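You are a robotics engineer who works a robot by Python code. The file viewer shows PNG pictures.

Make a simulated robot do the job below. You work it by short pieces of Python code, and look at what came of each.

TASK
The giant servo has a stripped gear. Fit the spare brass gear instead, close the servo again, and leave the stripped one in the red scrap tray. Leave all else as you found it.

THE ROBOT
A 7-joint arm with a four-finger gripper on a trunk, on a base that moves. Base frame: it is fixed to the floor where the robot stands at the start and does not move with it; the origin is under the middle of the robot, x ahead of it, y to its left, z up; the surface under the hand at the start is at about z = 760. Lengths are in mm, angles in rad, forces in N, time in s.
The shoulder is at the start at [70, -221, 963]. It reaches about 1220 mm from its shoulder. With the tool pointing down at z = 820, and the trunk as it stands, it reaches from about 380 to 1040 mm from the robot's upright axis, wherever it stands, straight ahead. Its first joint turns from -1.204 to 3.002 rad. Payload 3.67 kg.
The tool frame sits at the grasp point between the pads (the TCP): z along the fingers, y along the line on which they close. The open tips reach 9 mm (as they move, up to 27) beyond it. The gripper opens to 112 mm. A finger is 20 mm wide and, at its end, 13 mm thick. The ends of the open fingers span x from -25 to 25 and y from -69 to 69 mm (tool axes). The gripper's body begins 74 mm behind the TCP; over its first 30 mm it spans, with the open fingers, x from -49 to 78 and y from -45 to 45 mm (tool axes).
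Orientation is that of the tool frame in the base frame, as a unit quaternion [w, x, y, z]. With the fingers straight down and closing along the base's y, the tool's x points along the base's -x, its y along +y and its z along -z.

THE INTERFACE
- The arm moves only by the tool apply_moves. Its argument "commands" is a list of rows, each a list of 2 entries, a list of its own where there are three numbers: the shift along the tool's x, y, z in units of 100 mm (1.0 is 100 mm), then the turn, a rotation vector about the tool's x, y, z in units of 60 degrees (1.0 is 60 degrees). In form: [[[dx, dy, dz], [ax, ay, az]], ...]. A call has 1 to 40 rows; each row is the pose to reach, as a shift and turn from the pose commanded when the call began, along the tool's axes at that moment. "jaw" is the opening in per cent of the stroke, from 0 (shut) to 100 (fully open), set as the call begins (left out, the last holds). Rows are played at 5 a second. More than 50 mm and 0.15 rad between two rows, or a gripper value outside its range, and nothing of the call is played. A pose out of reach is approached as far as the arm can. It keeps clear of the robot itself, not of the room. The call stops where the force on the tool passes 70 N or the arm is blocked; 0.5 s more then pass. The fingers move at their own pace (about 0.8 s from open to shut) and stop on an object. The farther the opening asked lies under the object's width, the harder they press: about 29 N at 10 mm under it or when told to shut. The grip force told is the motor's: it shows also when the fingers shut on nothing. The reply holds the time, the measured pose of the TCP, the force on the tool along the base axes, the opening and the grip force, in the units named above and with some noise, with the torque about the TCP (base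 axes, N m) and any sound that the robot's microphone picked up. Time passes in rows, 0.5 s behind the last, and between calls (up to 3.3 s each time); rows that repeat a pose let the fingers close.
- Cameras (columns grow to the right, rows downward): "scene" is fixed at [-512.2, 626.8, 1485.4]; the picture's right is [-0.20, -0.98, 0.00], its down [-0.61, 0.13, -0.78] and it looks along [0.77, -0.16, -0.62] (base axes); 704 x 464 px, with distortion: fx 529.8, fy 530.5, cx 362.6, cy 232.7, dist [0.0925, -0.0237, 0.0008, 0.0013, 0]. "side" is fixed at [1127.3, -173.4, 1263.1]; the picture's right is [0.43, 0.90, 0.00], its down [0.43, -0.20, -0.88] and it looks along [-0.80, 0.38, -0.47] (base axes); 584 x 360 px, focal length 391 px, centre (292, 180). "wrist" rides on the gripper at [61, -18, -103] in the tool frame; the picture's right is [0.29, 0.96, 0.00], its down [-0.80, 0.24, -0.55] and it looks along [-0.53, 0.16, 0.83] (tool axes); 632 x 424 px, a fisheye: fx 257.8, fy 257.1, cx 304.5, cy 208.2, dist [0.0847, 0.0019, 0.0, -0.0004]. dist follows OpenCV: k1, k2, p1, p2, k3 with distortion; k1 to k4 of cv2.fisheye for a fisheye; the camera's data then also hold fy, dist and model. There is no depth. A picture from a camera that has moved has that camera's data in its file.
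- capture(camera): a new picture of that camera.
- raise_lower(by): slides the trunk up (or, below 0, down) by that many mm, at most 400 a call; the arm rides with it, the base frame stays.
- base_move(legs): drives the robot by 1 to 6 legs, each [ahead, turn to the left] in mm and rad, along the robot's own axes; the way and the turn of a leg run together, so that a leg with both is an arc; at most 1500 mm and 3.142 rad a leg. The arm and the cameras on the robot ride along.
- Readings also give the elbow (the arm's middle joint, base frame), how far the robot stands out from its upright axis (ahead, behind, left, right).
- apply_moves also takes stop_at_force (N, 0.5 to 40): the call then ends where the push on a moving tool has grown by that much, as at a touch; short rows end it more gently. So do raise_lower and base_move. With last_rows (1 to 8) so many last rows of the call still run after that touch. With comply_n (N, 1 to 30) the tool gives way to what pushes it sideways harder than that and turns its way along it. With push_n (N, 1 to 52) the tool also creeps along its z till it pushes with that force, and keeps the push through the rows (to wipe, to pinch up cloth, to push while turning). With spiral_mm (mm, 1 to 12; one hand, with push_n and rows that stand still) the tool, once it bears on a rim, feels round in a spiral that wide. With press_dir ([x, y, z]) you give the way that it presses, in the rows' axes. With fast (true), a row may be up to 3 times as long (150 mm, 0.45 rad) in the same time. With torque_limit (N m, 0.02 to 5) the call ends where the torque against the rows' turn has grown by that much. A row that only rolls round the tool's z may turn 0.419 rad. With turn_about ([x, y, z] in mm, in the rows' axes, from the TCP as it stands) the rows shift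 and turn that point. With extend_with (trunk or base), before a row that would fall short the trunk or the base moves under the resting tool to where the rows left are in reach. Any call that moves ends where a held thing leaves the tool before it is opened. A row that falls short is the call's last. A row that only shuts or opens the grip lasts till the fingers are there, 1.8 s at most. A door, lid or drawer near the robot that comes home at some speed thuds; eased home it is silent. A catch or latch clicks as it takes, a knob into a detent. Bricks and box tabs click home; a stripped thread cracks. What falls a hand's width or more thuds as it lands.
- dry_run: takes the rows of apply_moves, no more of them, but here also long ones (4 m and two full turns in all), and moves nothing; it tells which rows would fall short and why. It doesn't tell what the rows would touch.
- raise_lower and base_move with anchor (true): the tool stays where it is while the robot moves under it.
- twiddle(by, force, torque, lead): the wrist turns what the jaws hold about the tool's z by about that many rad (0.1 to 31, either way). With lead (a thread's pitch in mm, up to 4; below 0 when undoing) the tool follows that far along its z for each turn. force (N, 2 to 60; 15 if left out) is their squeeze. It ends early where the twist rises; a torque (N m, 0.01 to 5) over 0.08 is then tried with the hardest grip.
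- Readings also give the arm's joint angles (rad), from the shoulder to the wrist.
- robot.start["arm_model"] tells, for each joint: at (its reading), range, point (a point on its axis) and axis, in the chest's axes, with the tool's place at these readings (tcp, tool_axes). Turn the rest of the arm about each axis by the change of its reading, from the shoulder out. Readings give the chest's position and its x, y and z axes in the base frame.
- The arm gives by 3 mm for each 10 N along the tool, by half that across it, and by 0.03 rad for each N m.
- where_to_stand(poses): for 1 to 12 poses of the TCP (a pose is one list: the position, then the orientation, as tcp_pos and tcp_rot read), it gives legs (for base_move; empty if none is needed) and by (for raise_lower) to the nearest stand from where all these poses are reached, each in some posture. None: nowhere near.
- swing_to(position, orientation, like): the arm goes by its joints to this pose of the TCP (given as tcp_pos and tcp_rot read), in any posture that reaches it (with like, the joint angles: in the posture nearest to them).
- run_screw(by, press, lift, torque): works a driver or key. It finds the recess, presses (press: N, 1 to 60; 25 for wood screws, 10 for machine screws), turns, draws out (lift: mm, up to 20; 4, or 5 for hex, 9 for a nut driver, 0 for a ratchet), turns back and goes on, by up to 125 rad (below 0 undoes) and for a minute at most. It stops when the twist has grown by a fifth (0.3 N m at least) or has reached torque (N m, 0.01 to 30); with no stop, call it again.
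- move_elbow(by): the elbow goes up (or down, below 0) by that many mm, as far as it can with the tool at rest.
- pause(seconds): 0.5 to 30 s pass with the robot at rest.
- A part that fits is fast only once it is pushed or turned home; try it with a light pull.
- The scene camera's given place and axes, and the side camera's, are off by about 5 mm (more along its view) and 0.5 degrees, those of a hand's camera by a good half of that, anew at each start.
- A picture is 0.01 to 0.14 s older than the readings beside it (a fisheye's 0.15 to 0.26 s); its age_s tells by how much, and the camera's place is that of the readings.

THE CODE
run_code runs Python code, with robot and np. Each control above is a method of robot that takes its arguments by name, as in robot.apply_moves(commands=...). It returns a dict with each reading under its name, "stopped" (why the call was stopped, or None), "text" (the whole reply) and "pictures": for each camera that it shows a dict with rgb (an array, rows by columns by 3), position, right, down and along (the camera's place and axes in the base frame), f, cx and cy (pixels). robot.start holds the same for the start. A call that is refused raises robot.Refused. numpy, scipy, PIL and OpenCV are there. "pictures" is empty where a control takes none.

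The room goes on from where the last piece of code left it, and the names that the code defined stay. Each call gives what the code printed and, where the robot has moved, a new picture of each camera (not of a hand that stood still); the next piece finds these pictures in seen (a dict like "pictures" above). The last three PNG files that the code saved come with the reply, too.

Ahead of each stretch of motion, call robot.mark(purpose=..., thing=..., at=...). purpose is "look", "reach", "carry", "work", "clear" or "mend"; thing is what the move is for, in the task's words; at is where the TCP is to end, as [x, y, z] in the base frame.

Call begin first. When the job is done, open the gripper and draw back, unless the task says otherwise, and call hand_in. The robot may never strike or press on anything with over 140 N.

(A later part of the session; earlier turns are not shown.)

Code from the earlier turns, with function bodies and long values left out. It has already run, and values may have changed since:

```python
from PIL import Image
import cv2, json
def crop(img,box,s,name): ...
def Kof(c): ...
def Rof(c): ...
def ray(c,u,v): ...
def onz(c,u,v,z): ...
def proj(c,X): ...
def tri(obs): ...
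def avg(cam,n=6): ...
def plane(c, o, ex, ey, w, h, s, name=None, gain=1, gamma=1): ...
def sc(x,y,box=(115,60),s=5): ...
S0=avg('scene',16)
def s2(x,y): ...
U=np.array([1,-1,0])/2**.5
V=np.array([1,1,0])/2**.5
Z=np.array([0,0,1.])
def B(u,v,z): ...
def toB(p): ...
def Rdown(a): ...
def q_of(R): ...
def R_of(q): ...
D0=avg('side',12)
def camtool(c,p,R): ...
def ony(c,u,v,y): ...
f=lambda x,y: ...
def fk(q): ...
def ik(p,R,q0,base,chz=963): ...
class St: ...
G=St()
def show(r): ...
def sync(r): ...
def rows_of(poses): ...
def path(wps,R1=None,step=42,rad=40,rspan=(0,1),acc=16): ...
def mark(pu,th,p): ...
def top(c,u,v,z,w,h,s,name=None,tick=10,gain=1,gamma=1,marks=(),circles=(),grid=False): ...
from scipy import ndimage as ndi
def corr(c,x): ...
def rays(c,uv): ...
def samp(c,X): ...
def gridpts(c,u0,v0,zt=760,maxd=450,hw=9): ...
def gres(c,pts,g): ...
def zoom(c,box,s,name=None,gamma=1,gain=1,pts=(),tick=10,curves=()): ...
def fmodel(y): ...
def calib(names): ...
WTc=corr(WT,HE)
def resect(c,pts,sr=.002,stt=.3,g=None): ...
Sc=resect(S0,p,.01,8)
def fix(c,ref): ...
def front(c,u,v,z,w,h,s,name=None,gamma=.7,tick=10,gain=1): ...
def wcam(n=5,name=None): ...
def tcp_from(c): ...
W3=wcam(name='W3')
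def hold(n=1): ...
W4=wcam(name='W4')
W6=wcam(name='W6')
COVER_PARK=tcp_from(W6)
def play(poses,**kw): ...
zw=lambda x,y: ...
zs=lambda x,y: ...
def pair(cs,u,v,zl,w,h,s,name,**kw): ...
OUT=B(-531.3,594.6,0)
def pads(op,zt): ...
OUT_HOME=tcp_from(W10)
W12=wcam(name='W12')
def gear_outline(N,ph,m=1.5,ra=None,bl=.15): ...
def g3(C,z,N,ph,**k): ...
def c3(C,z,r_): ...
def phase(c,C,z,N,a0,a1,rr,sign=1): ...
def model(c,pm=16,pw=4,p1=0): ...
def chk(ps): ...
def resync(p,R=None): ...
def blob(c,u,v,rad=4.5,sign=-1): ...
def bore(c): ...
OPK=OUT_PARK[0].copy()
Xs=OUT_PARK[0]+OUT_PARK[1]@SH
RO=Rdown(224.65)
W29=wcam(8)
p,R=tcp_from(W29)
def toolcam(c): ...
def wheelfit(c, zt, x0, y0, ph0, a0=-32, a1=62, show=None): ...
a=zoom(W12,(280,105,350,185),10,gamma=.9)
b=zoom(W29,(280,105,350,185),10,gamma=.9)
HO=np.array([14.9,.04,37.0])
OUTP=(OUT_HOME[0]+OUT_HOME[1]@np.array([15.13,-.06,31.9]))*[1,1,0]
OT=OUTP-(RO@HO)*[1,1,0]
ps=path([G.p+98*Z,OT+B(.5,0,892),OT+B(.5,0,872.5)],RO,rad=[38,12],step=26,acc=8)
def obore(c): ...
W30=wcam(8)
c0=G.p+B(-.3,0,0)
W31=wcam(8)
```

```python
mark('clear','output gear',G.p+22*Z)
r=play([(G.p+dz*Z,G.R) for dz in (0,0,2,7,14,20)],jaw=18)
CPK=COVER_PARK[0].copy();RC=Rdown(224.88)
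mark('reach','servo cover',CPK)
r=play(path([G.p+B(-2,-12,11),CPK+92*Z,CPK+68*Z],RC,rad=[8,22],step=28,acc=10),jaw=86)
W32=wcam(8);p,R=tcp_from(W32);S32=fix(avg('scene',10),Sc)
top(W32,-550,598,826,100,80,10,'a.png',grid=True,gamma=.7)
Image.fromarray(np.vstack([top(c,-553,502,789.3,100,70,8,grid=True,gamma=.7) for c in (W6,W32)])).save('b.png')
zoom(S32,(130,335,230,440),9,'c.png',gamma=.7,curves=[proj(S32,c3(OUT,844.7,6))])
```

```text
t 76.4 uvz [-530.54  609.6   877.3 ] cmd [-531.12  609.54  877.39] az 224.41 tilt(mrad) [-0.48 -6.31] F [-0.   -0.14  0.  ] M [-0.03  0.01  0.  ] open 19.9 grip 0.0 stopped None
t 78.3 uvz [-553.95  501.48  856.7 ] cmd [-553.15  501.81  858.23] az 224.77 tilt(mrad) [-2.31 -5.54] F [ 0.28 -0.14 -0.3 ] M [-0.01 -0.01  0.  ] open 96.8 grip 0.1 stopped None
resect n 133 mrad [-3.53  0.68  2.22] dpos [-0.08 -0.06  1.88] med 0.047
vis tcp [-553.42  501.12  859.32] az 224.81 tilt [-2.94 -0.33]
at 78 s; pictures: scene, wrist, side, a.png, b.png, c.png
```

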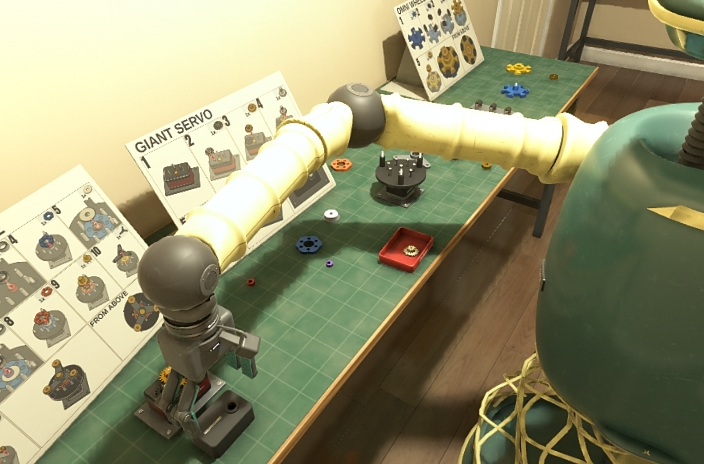

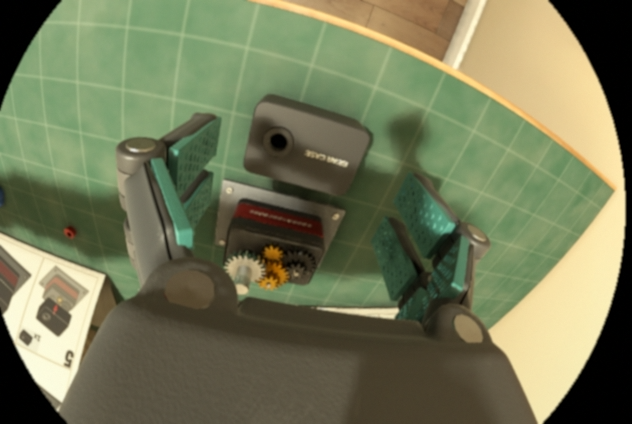

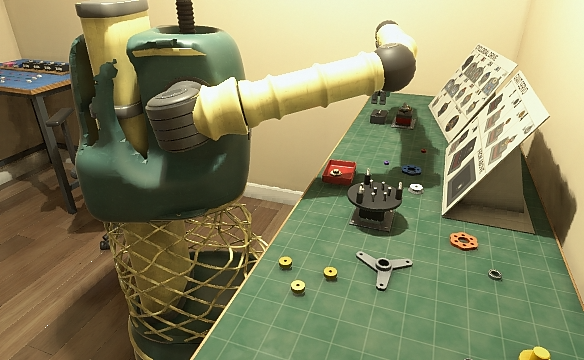

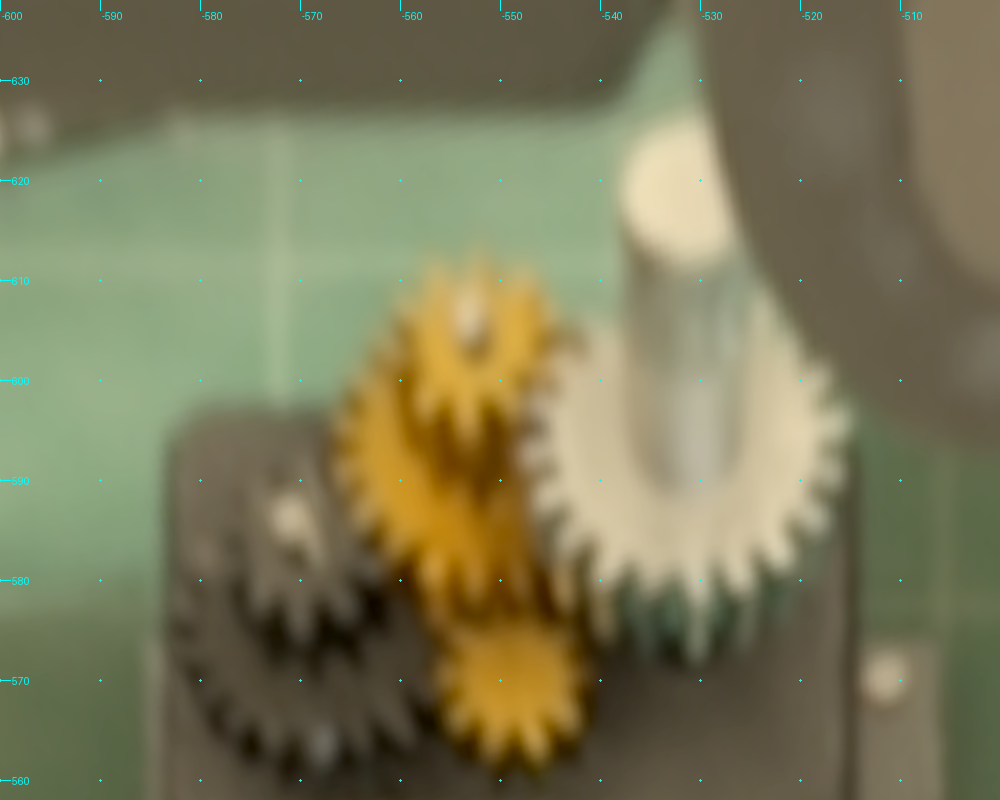

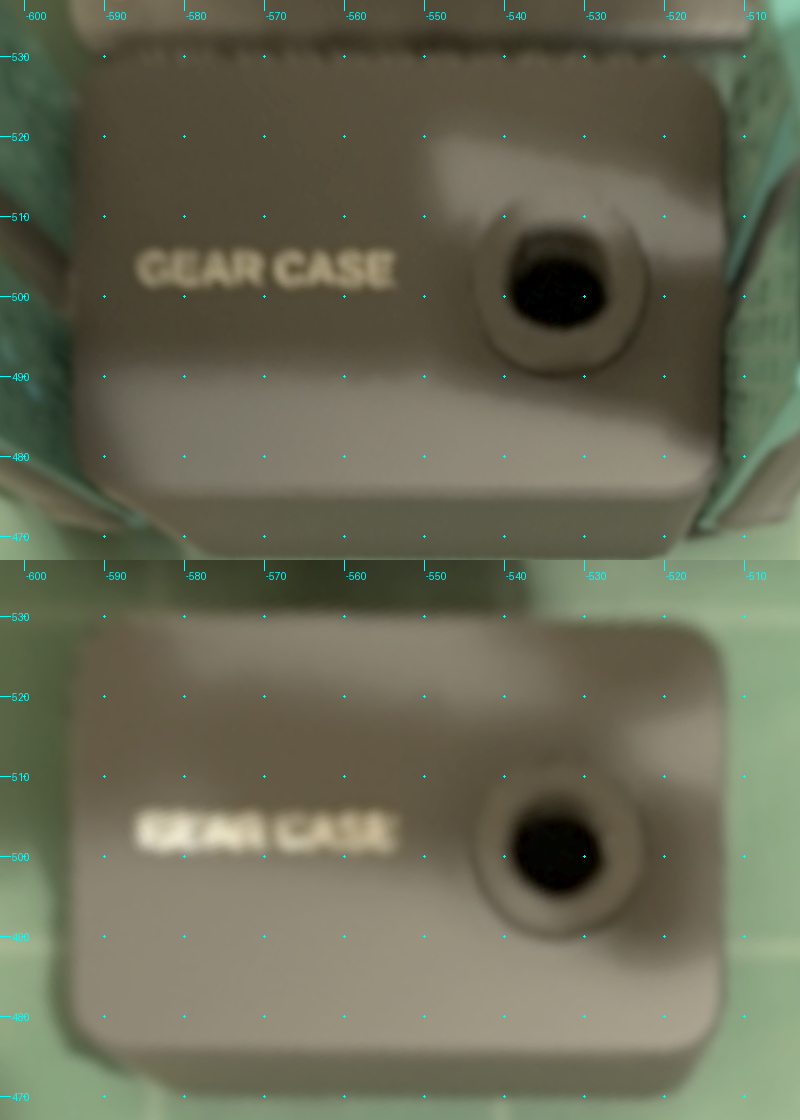

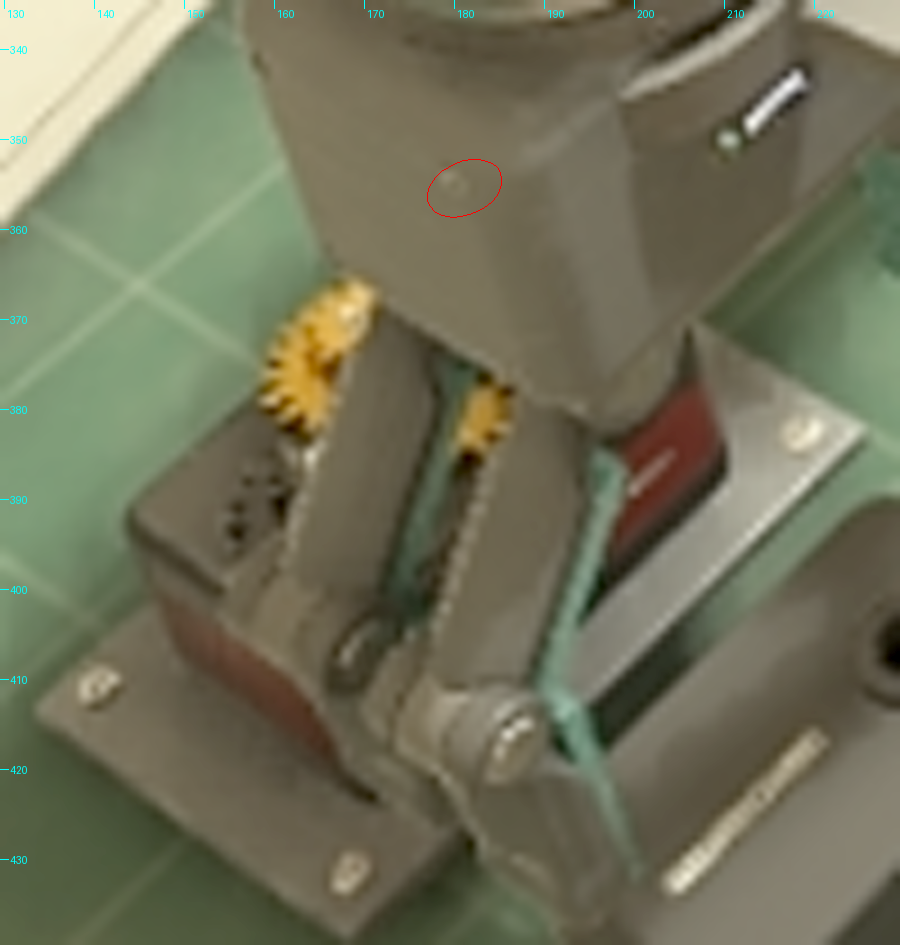

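```python
RC=Rdown(224.72)
r=play(path([CPK+B(.3,.6,0)],RC,step=22,acc=8))
r=play(hold(),jaw=63)
W33=wcam(8);p,R=tcp_from(W33);COV_G2=(p,R)
Image.fromarray(np.vstack([top(c,-553,502,789.3,100,70,8,grid=True,gamma=.7) for c in (W6,W33)])).save('a.png')
def textshift(c1,o1,c2,o2):
    a=plane(c1,o1,U,V,40,12,10).astype(np.float32).mean(2);b=plane(c2,o2,U,V,48,20,10).astype(np.float32).mean(2)
    m=cv2.matchTemplate(b,a,cv2.TM_CCOEFF_NORMED);j,i=np.unravel_index(m.argmax(),m.shape);return (i-40)/10,-(j-40)/10,round(float(m.max()),3)
TX=B(-568,598,834.3)
print('home W3 vs W4',textshift(W3,TX,W4,TX))
o=TX+B(-1.6,-94.6,-45.05)
print('park W6',textshift(W4,TX,W6,o),'now',textshift(W4,TX,W33,o))
```

```text
t 79.9 uvz [-552.04  503.67  791.1 ] cmd [-552.85  502.41  790.23] az 224.92 tilt(mrad) [-2.3  -5.54] F [0.35 0.64 0.7 ] M [ 0.01  0.04 -0.02] open 96.8 grip 0.0 stopped None
t 80.5 uvz [-551.12  503.74  790.5 ] cmd [-552.85  502.41  790.23] az 224.31 tilt(mrad) [-4.17 -4.75] F [ 0.07 -0.35  0.9 ] M [-0.08  0.02 -0.03] open 82.2 grip 28.4 stopped None
   >> mean force: [-0.22, -0.02, 0.67]
resect n 115 mrad [-2.57 -0.08  0.31] dpos [-2.11  0.25 -1.44] med 0.048
vis tcp [-553.11  502.45  789.53] az 224.31 tilt [-3.13 -1.52]
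home W3 vs W4 (np.float64(0.0), np.float64(0.0), 0.978)
park W6 (np.float64(0.0), np.float64(-0.1), 0.984) now (np.float64(0.1), np.float64(-0.1), 0.976)
at 81 s; pictures: scene, wrist, side, a.png
```

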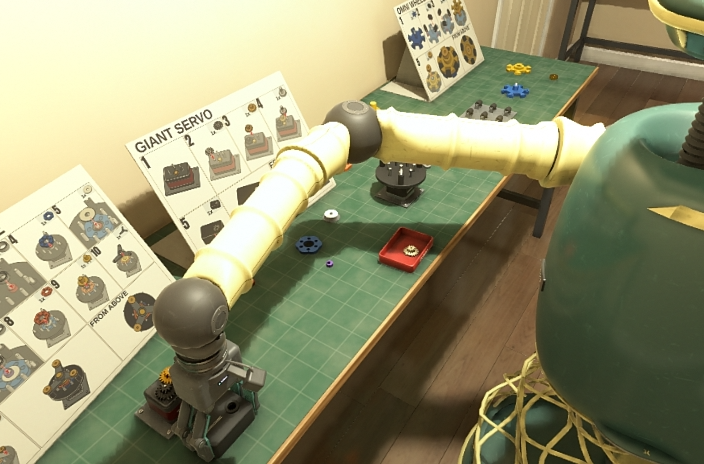

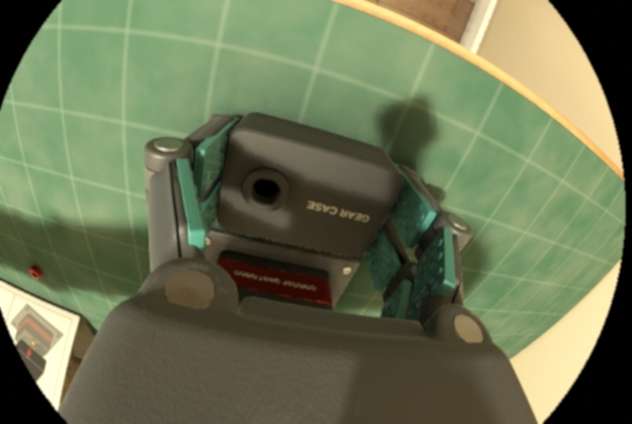

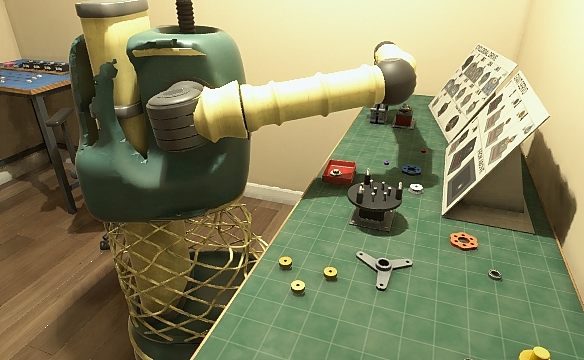

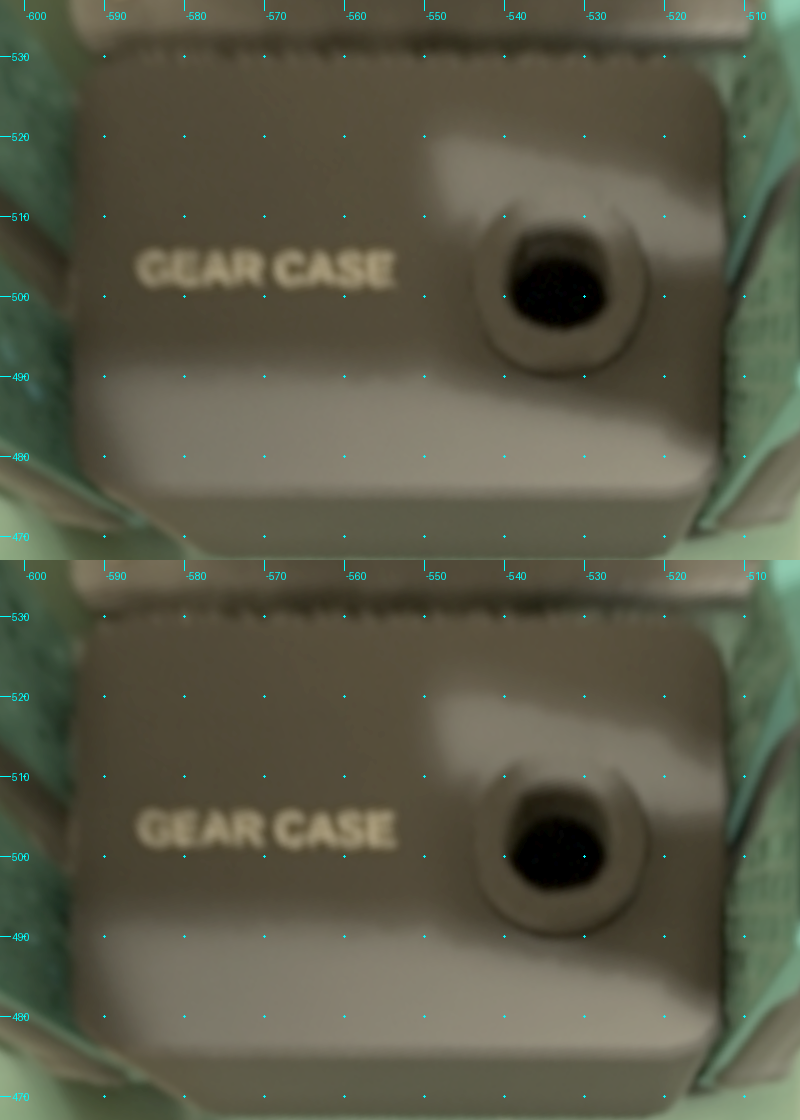

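```python
CT=COV_G2[0]+B(1.5,94.7,45.05);print(toB(CT))
mark('carry','servo cover',CT)
RC=Rdown(224.88)
ps=path([G.p+114*Z,CT+B(.2,0,69),CT+B(.2,0,30)],RC,rad=[22,16],step=30,acc=10)
r=play(ps+ps[-1:])
def edge_yaw(c,o):
    us=np.arange(-30,31,3.);t=np.arange(-3,3.01,.1);L=[]
    for u_ in us:
        X=o+(u_+np.linspace(-1.5,1.5,7))[None,:,None]*U+t[:,None,None]*V
        g=ndi.gaussian_filter1d(samp(c,X)[0].mean((1,2)),4,order=1);w=np.clip(g-.5*g.max(),0,None);L.append((w*t).sum()/w.sum())
    k=np.polyfit(us,L,1);return round(np.degrees(k[0]),2),round(k[1],2)
def cerr(c):
    p,R=tcp_from(c);dz=p[2]-CT[2];print('tcp err',toB(p-CT),'text',textshift(W4,TX,c,TX+dz*Z),'edge',edge_yaw(c,B(-551.5,569.8,834.3+dz)),'home',edge_yaw(W4,B(-551.5,569.8,834.3)));return p
W34=wcam(8);p=cerr(W34)
zoom(avg('scene'),(110,300,250,450),6,'a.png',gamma=.7)
```

```text
[-551.61  597.15  834.58]
t 83.0 uvz [-550.41  597.08  861.5 ] cmd [-551.41  597.15  864.58] az 224.92 tilt(mrad) [-1.22 -8.16] F [ 0.28  0.14 -1.  ] M [-0.01  0.01 -0.01] open 82.2 grip 28.7 stopped None
resect n 150 mrad [-3.96  1.92  0.99] dpos [-0.6   0.3   1.45] med 0.039
vis tcp [-551.24  596.56  863.89] az 224.88 tilt [-1.5  -3.12]
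tcp err [ 0.37 -0.59 29.32] text (np.float64(0.3), np.float64(-0.8), 0.959) edge (np.float64(-1.07), np.float64(-0.06)) home (np.float64(-1.1), np.float64(0.4))
at 83 s; pictures: scene, wrist, side, a.png
```

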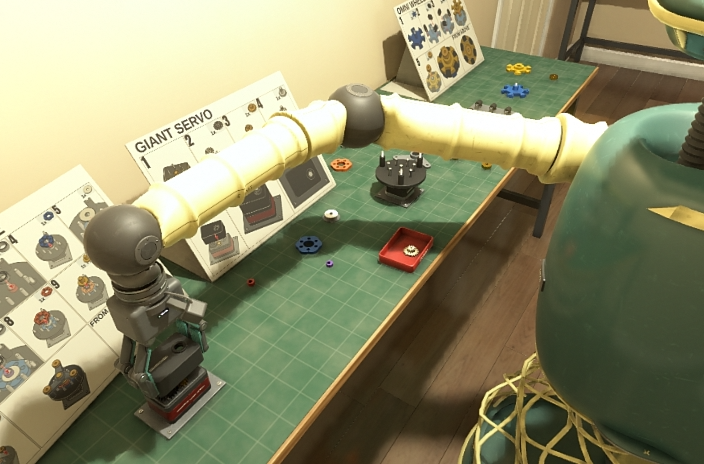

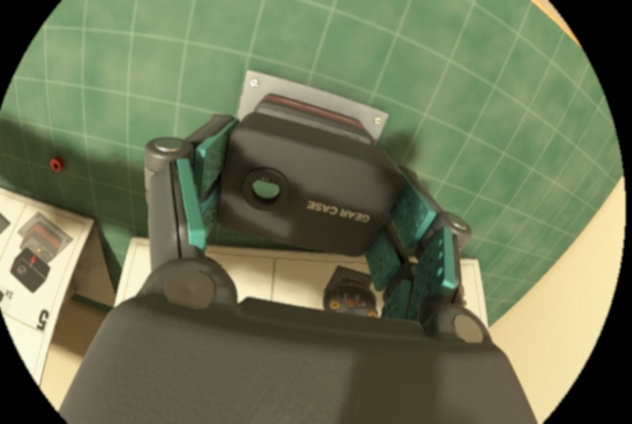

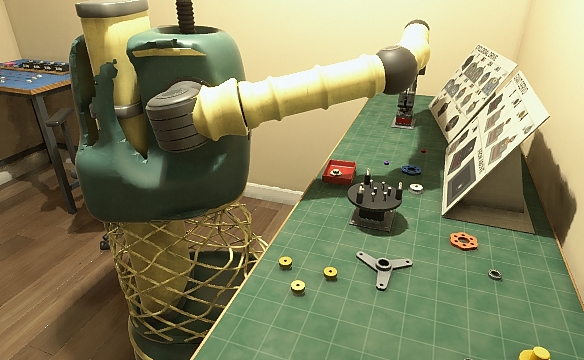

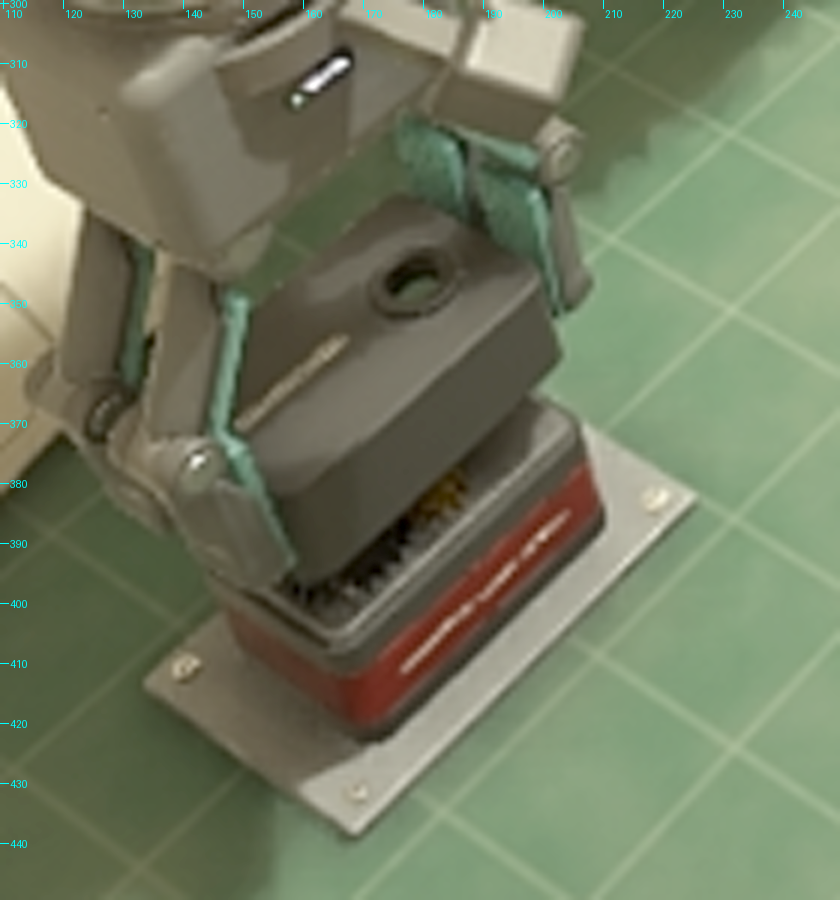

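```python
c0=G.p+B(-.25,.45,0);RC=Rdown(224.8)
r=play([(c0-dz*Z,RC) for dz in [2,5,8,11,13.5,15.5,17.5,19.5,21.5,23.5,25,26.5,28,29.5,31]],stop_at_force=6)
W35=wcam(8);p=cerr(W35)
zoom(avg('scene'),(110,300,250,450),6,'a.png',gamma=.7)
zoom(W35,(210,70,420,270),5,'b.png',gamma=.7)
```

```text
t 86.4 uvz [-550.84  596.8   838.4 ] cmd [-551.66  597.6   838.41] az 224.92 tilt(mrad) [-1.22 -8.16] F [0.   0.14 1.1 ] M [-0.02  0.02  0.06] open 82.2 grip 29.1 stopped stopped in row 15: the force on the tool changed by as much as was asked; the commanded pose now lies on the row's line, as far along as the tool got
resect n 155 mrad [-2.18  1.31 -0.65] dpos [-0.71 -0.81 -0.44] med 0.038
vis tcp [-551.39  597.58  837.97] az 224.85 tilt [-1.42 -3.74]
tcp err [0.22 0.43 3.39] text (np.float64(0.2), np.float64(0.2), 0.965) edge (np.float64(-0.8), np.float64(0.96)) home (np.float64(-1.1), np.float64(0.4))
at 86 s; pictures: scene, wrist, side, a.png, b.png
```

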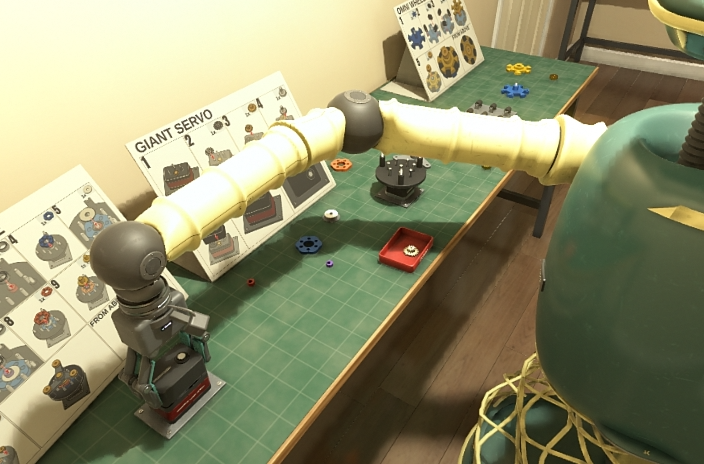

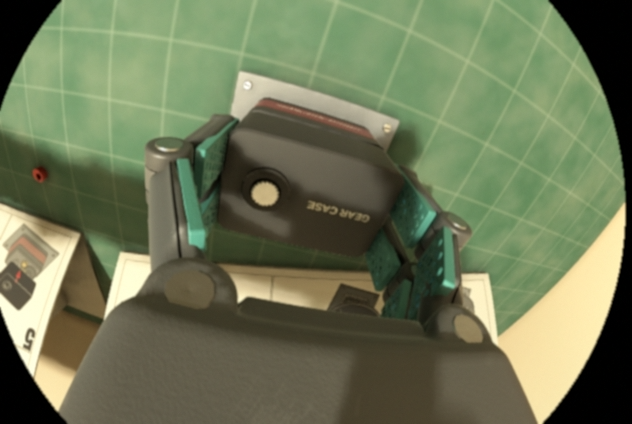

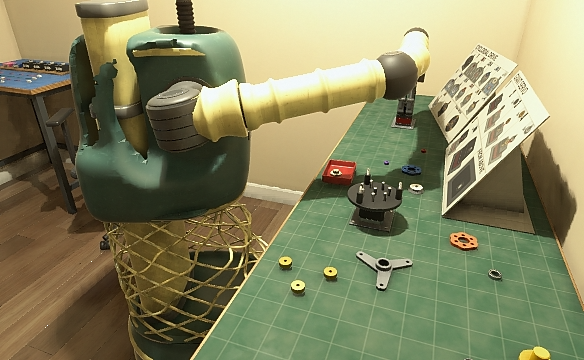

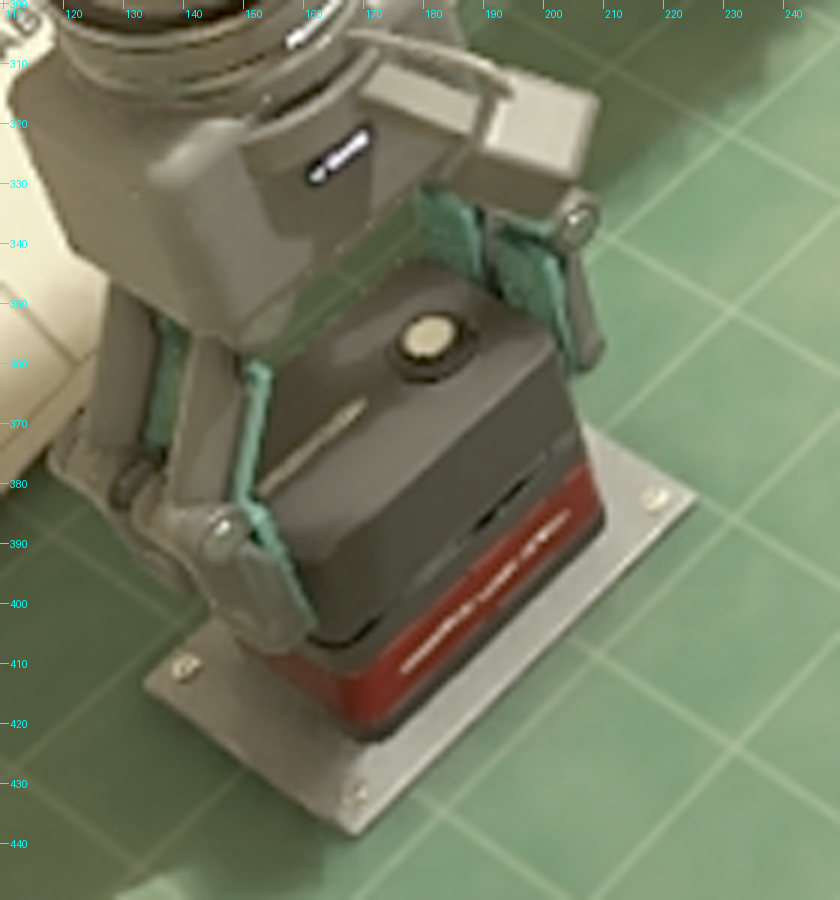

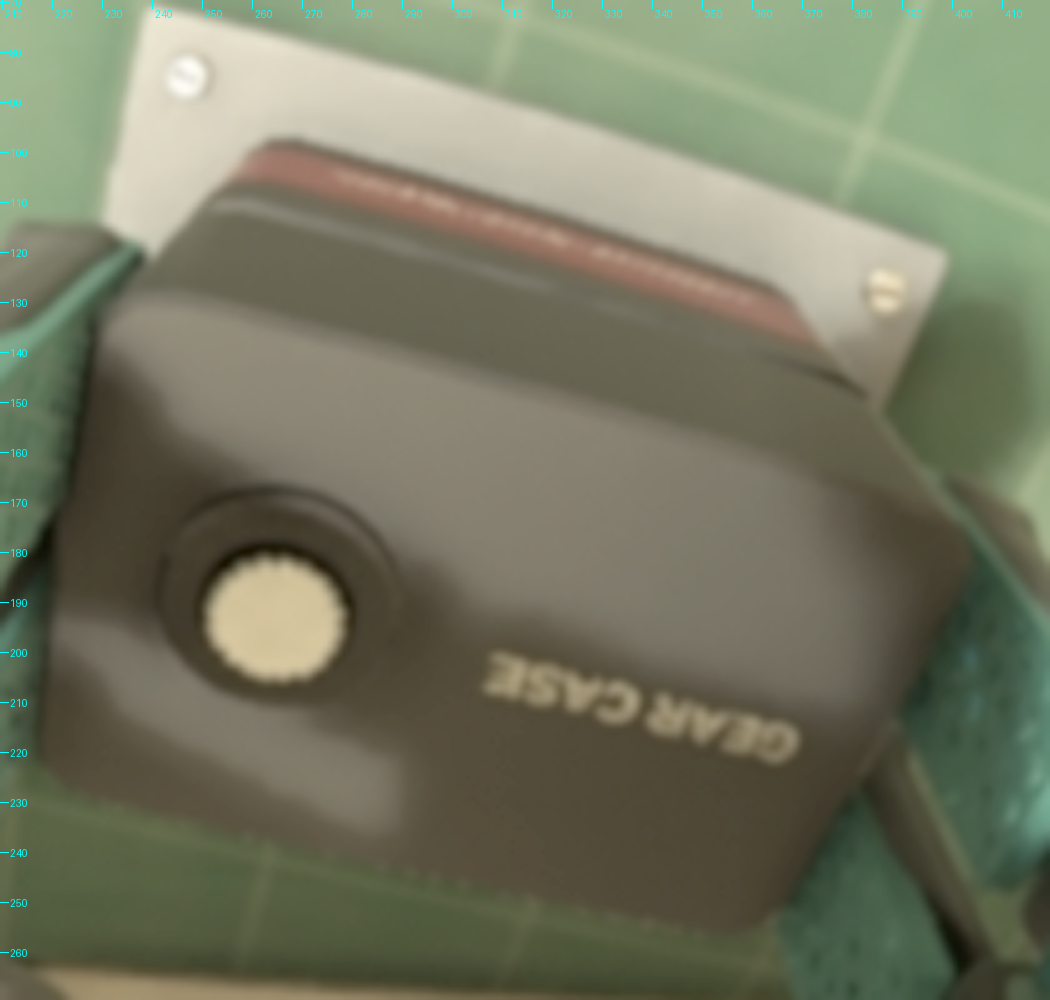

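```python
mark('work','servo cover',CT)
c0=G.p+B(-.2,-.35,0);RC=Rdown(224.6)
r=play([(c0-dz*Z,RC) for dz in [0,1,2,3,4,5,6,7,8,9]],stop_at_force=20)
W36=wcam(8);p=cerr(W36)
zoom(avg('scene'),(110,300,250,450),6,'a.png',gamma=.7)
zoom(W36,(210,70,420,270),5,'b.png',gamma=.7)
```

```text
t 88.6 uvz [-551.76  597.15  835.7 ] cmd [-551.86  597.25  829.41] az 224.41 tilt(mrad) [-4.17 -4.76] F [-2.19 -0.07 13.4 ] M [0.03 0.06 0.  ] open 82.2 grip 28.9 stopped None
resect n 155 mrad [-2.99 -0.28  3.1 ] dpos [-0.95  0.7  -0.48] med 0.044
vis tcp [-551.74  596.93  835.67] az 224.35 tilt [-4.27 -2.27]
tcp err [-0.13 -0.22  1.09] text (np.float64(-0.2), np.float64(-0.3), 0.981) edge (np.float64(-1.24), np.float64(0.29)) home (np.float64(-1.1), np.float64(0.4))
at 89 s; pictures: scene, wrist, side, a.png, b.png
```

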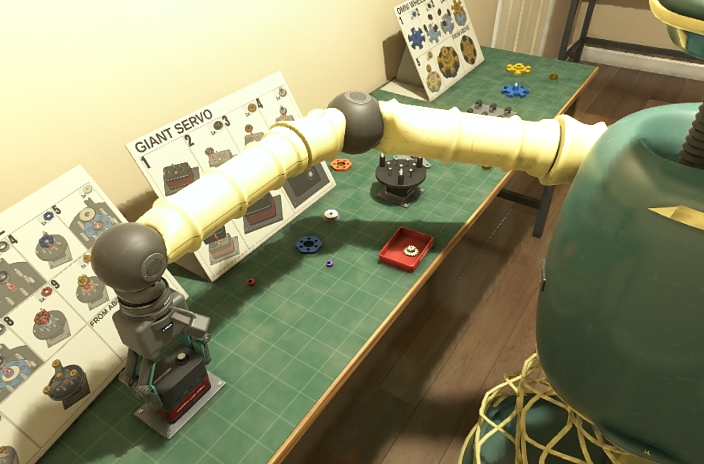

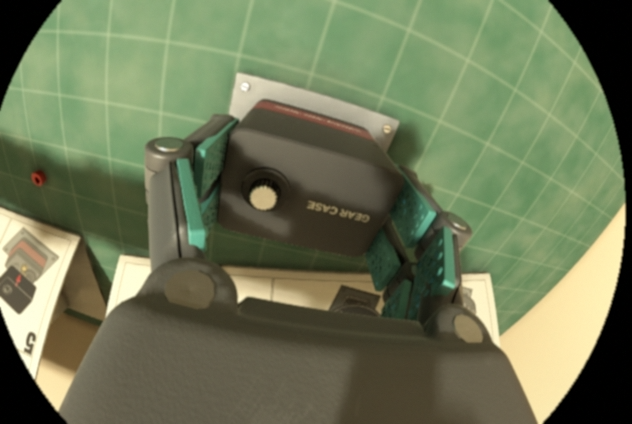

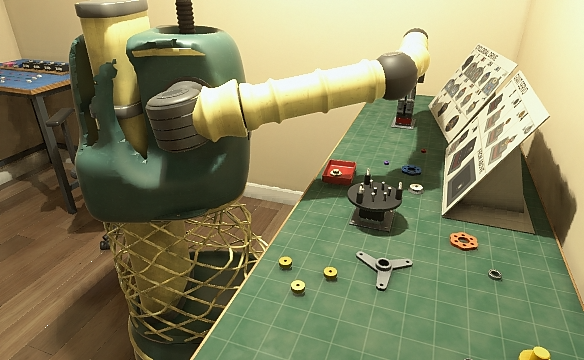

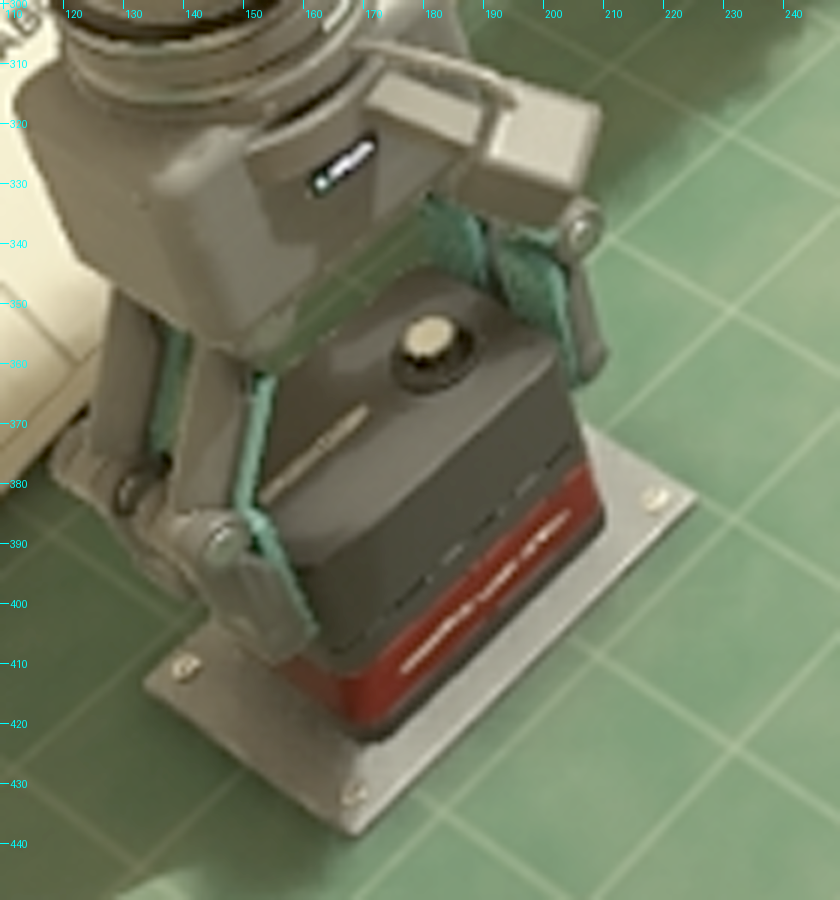

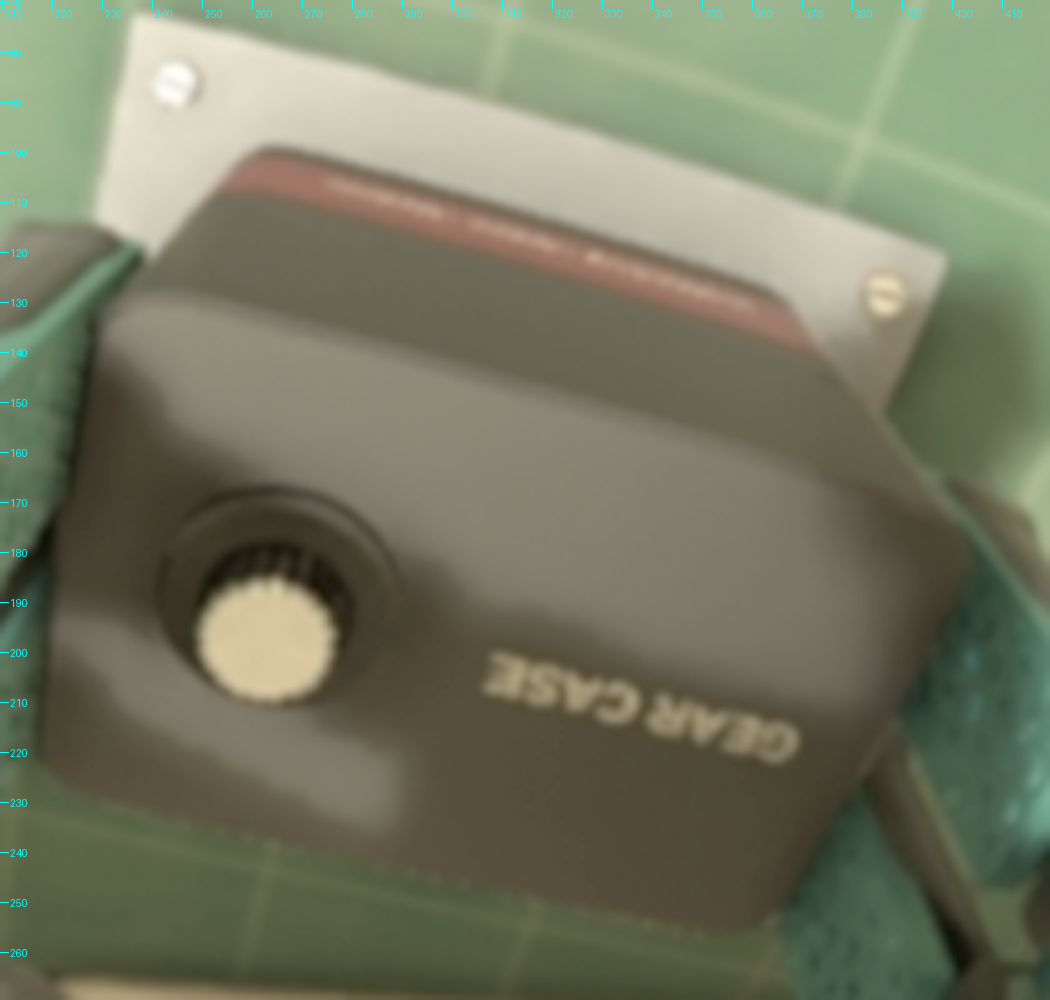

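```python
c0=G.p.copy();RC=Rdown(224.7)
r=play([(c0-dz*Z,RC) for dz in [1,2,3,4,5]],stop_at_force=18)
W37=wcam(8);p=cerr(W37)
zoom(avg('scene'),(110,300,250,450),6,'a.png',gamma=.7)
Image.fromarray(np.vstack([top(c,-551.5,597,834.3,100,70,8,grid=True,gamma=.7) for c in (W4,W37)])).save('b.png')
```

```text
t 89.8 uvz [-552.25  597.08  834.4 ] cmd [-551.86  597.25  824.41] az 224.41 tilt(mrad) [-5.24 -2.14] F [-0.85  1.41 23.1 ] M [-0.02  0.05  0.03] open 82.3 grip 29.0 stopped None
   >> heard: snap
resect n 156 mrad [-1.3  -0.97  0.87] dpos [-0.5   0.26 -0.25] med 0.036
vis tcp [-551.49  597.05  834.65] az 224.35 tilt [-5.42 -1.63]
tcp err [ 0.12 -0.1   0.07] text (np.float64(0.0), np.float64(-0.1), 0.982) edge (np.float64(-1.3), np.float64(0.44)) home (np.float64(-1.1), np.float64(0.4))
at 90 s; pictures: scene, wrist, side, a.png, b.png
```

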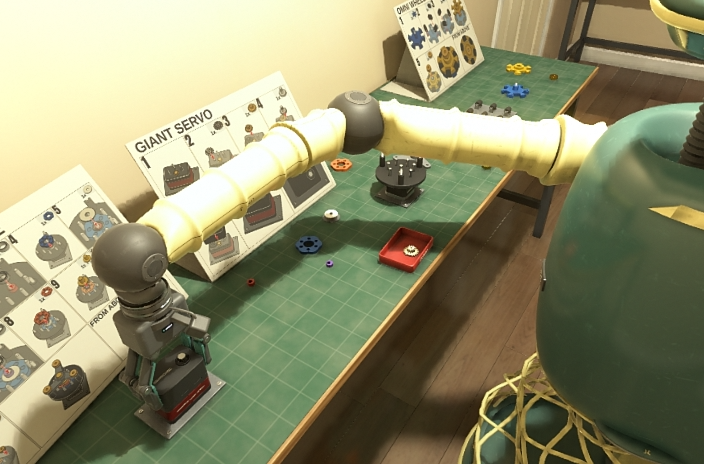

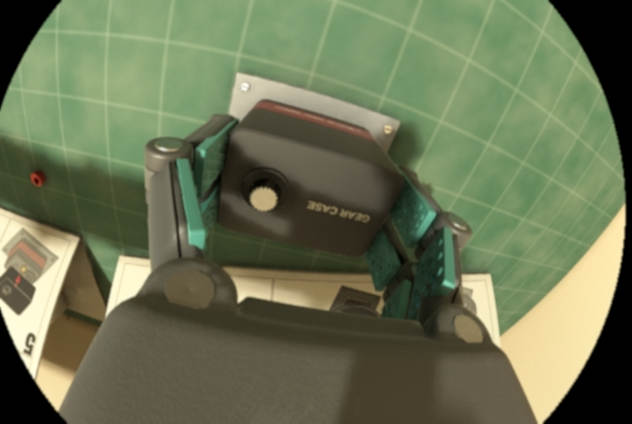

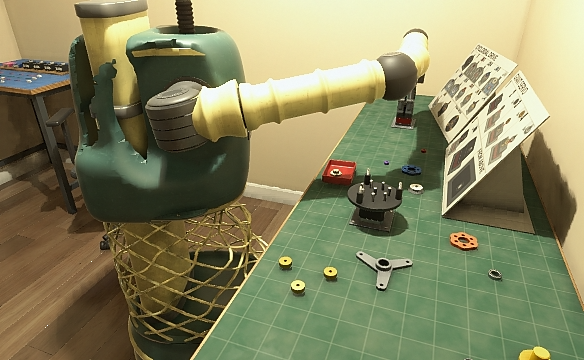

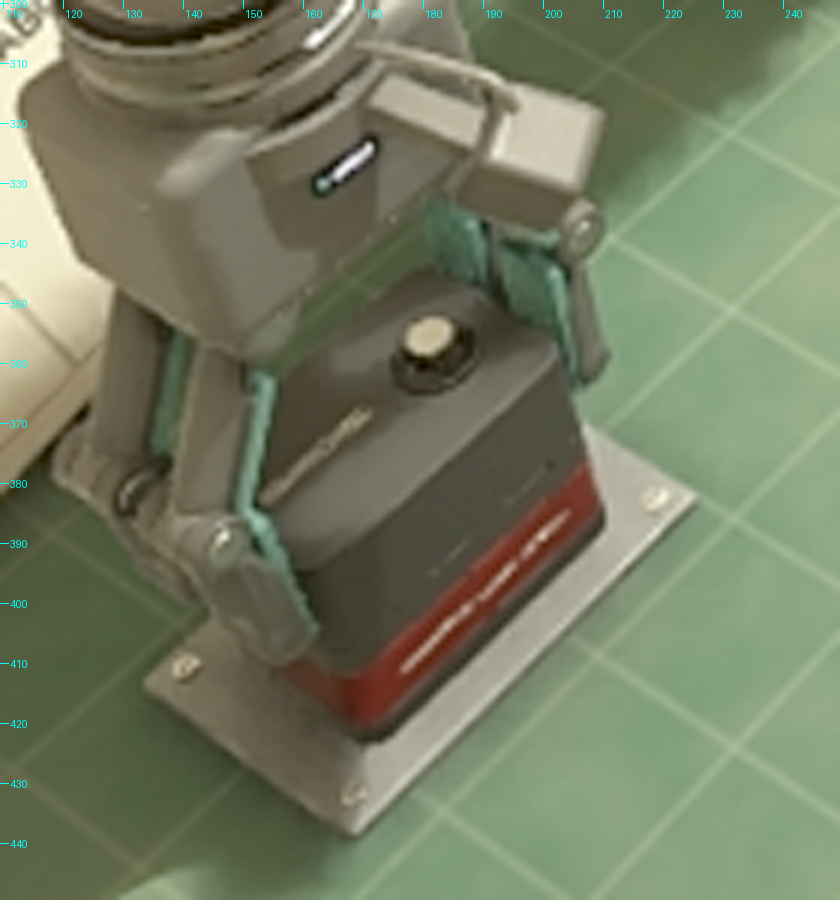

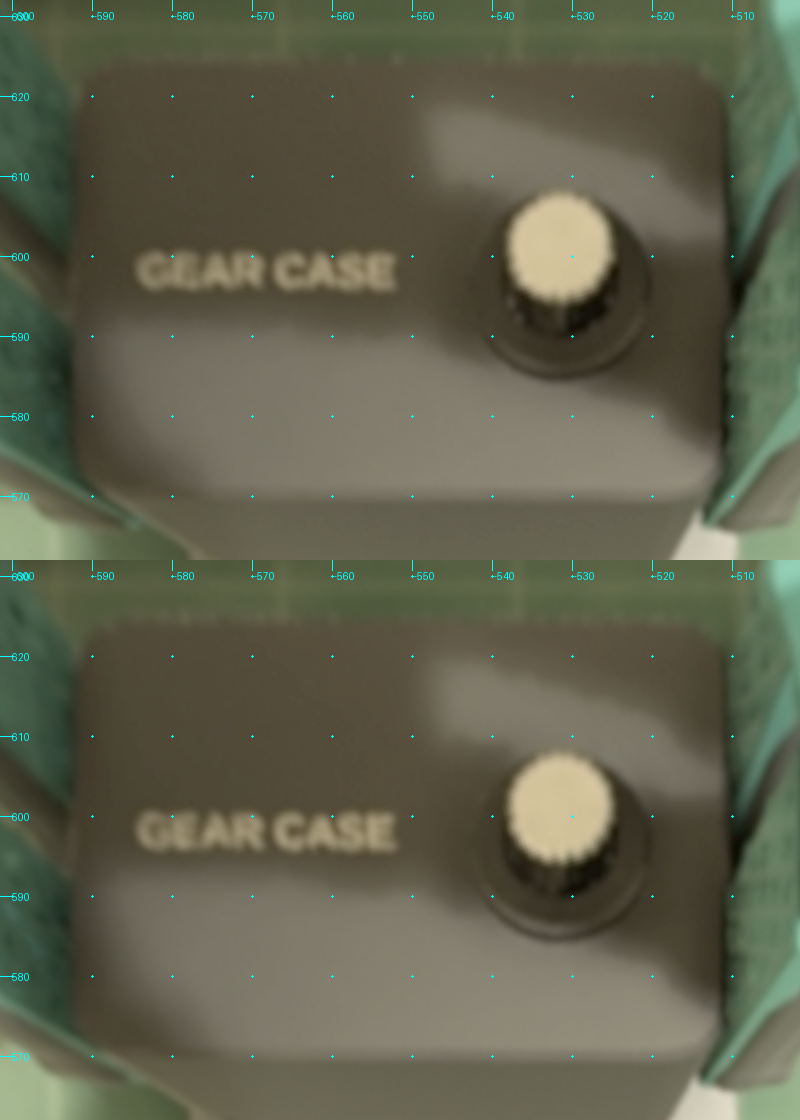

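```python
c0=G.p*[1,1,0]
r=play([(c0+z*Z,RC) for z in [828,831.5,834,835.3,836,836,836]])
W38=wcam(8);p=cerr(W38)
```

```text
t 91.3 uvz [-552.32  597.01  834.4 ] cmd [-551.86  597.25  836.  ] az 224.41 tilt(mrad) [-5.24 -2.14] F [ 2.55  0.42 -2.7 ] M [0.13 0.21 0.06] open 82.3 grip 29.0 stopped None
   >> mean force: [2.09, -2.54, -2.1]
resect n 155 mrad [-2.26  0.23  0.94] dpos [-0.28  0.19 -0.49] med 0.035
vis tcp [-551.54  597.05  834.38] az 224.4 tilt [-6.14 -0.72]
tcp err [ 0.07 -0.1  -0.2 ] text (np.float64(-0.2), np.float64(0.1), 0.992) edge (np.float64(-1.3), np.float64(0.57)) home (np.float64(-1.1), np.float64(0.4))
at 91 s; pictures: scene, wrist, side
```

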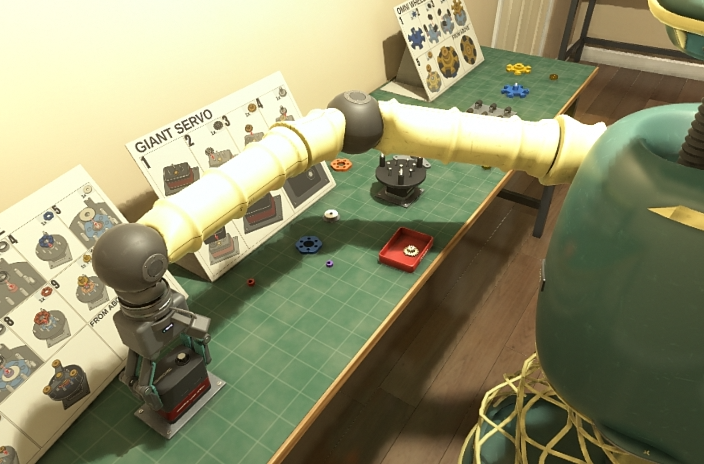

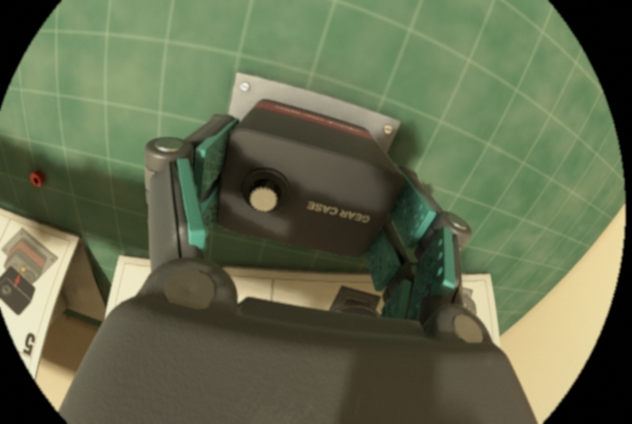

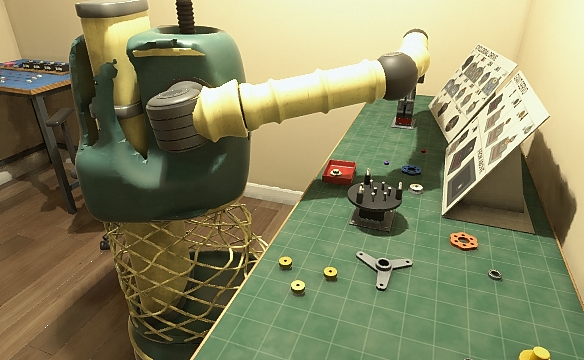

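```python
END=B(-480,500,970)
mark('clear','servo cover',END)
r=play([(G.p-1.2*Z,RC)],jaw=100)
if r['opening']>95:
    r=play(path([G.p+80*Z,END],rad=35,step=34,acc=10))
S40=fix(avg('scene',10),Sc);D40=avg('side')
Image.fromarray(np.hstack([zoom(c,(125,335,235,445),7,gamma=.7) for c in (S0,S40)])).save('a.png')
Image.fromarray(np.hstack([zoom(c,(365,215,445,280),9,gamma=.8) for c in (S0,S40)])).save('b.png')
Image.fromarray(np.hstack([zoom(c,(250,80,584,360),2,tick=50) for c in (D0,D40)])).save('c.png')
```

```text
t 92.0 uvz [-552.18  597.15  834.7 ] cmd [-551.86  597.25  834.8 ] az 224.41 tilt(mrad) [0.77 1.84] F [-0.42  0.57 -0.2 ] M [-0.01  0.02 -0.01] open 111.5 grip 0.0 stopped None
t 94.4 uvz [-480.48  498.72  971.6 ] cmd [-480.  500.  970.] az 224.52 tilt(mrad) [3.39 2.91] F [ 0.21  0.64 -0.4 ] M [ 0.04 -0.01 -0.02] open 111.5 grip 0.1 stopped None
at 94 s; pictures: scene, wrist, side, a.png, b.png, c.png
```

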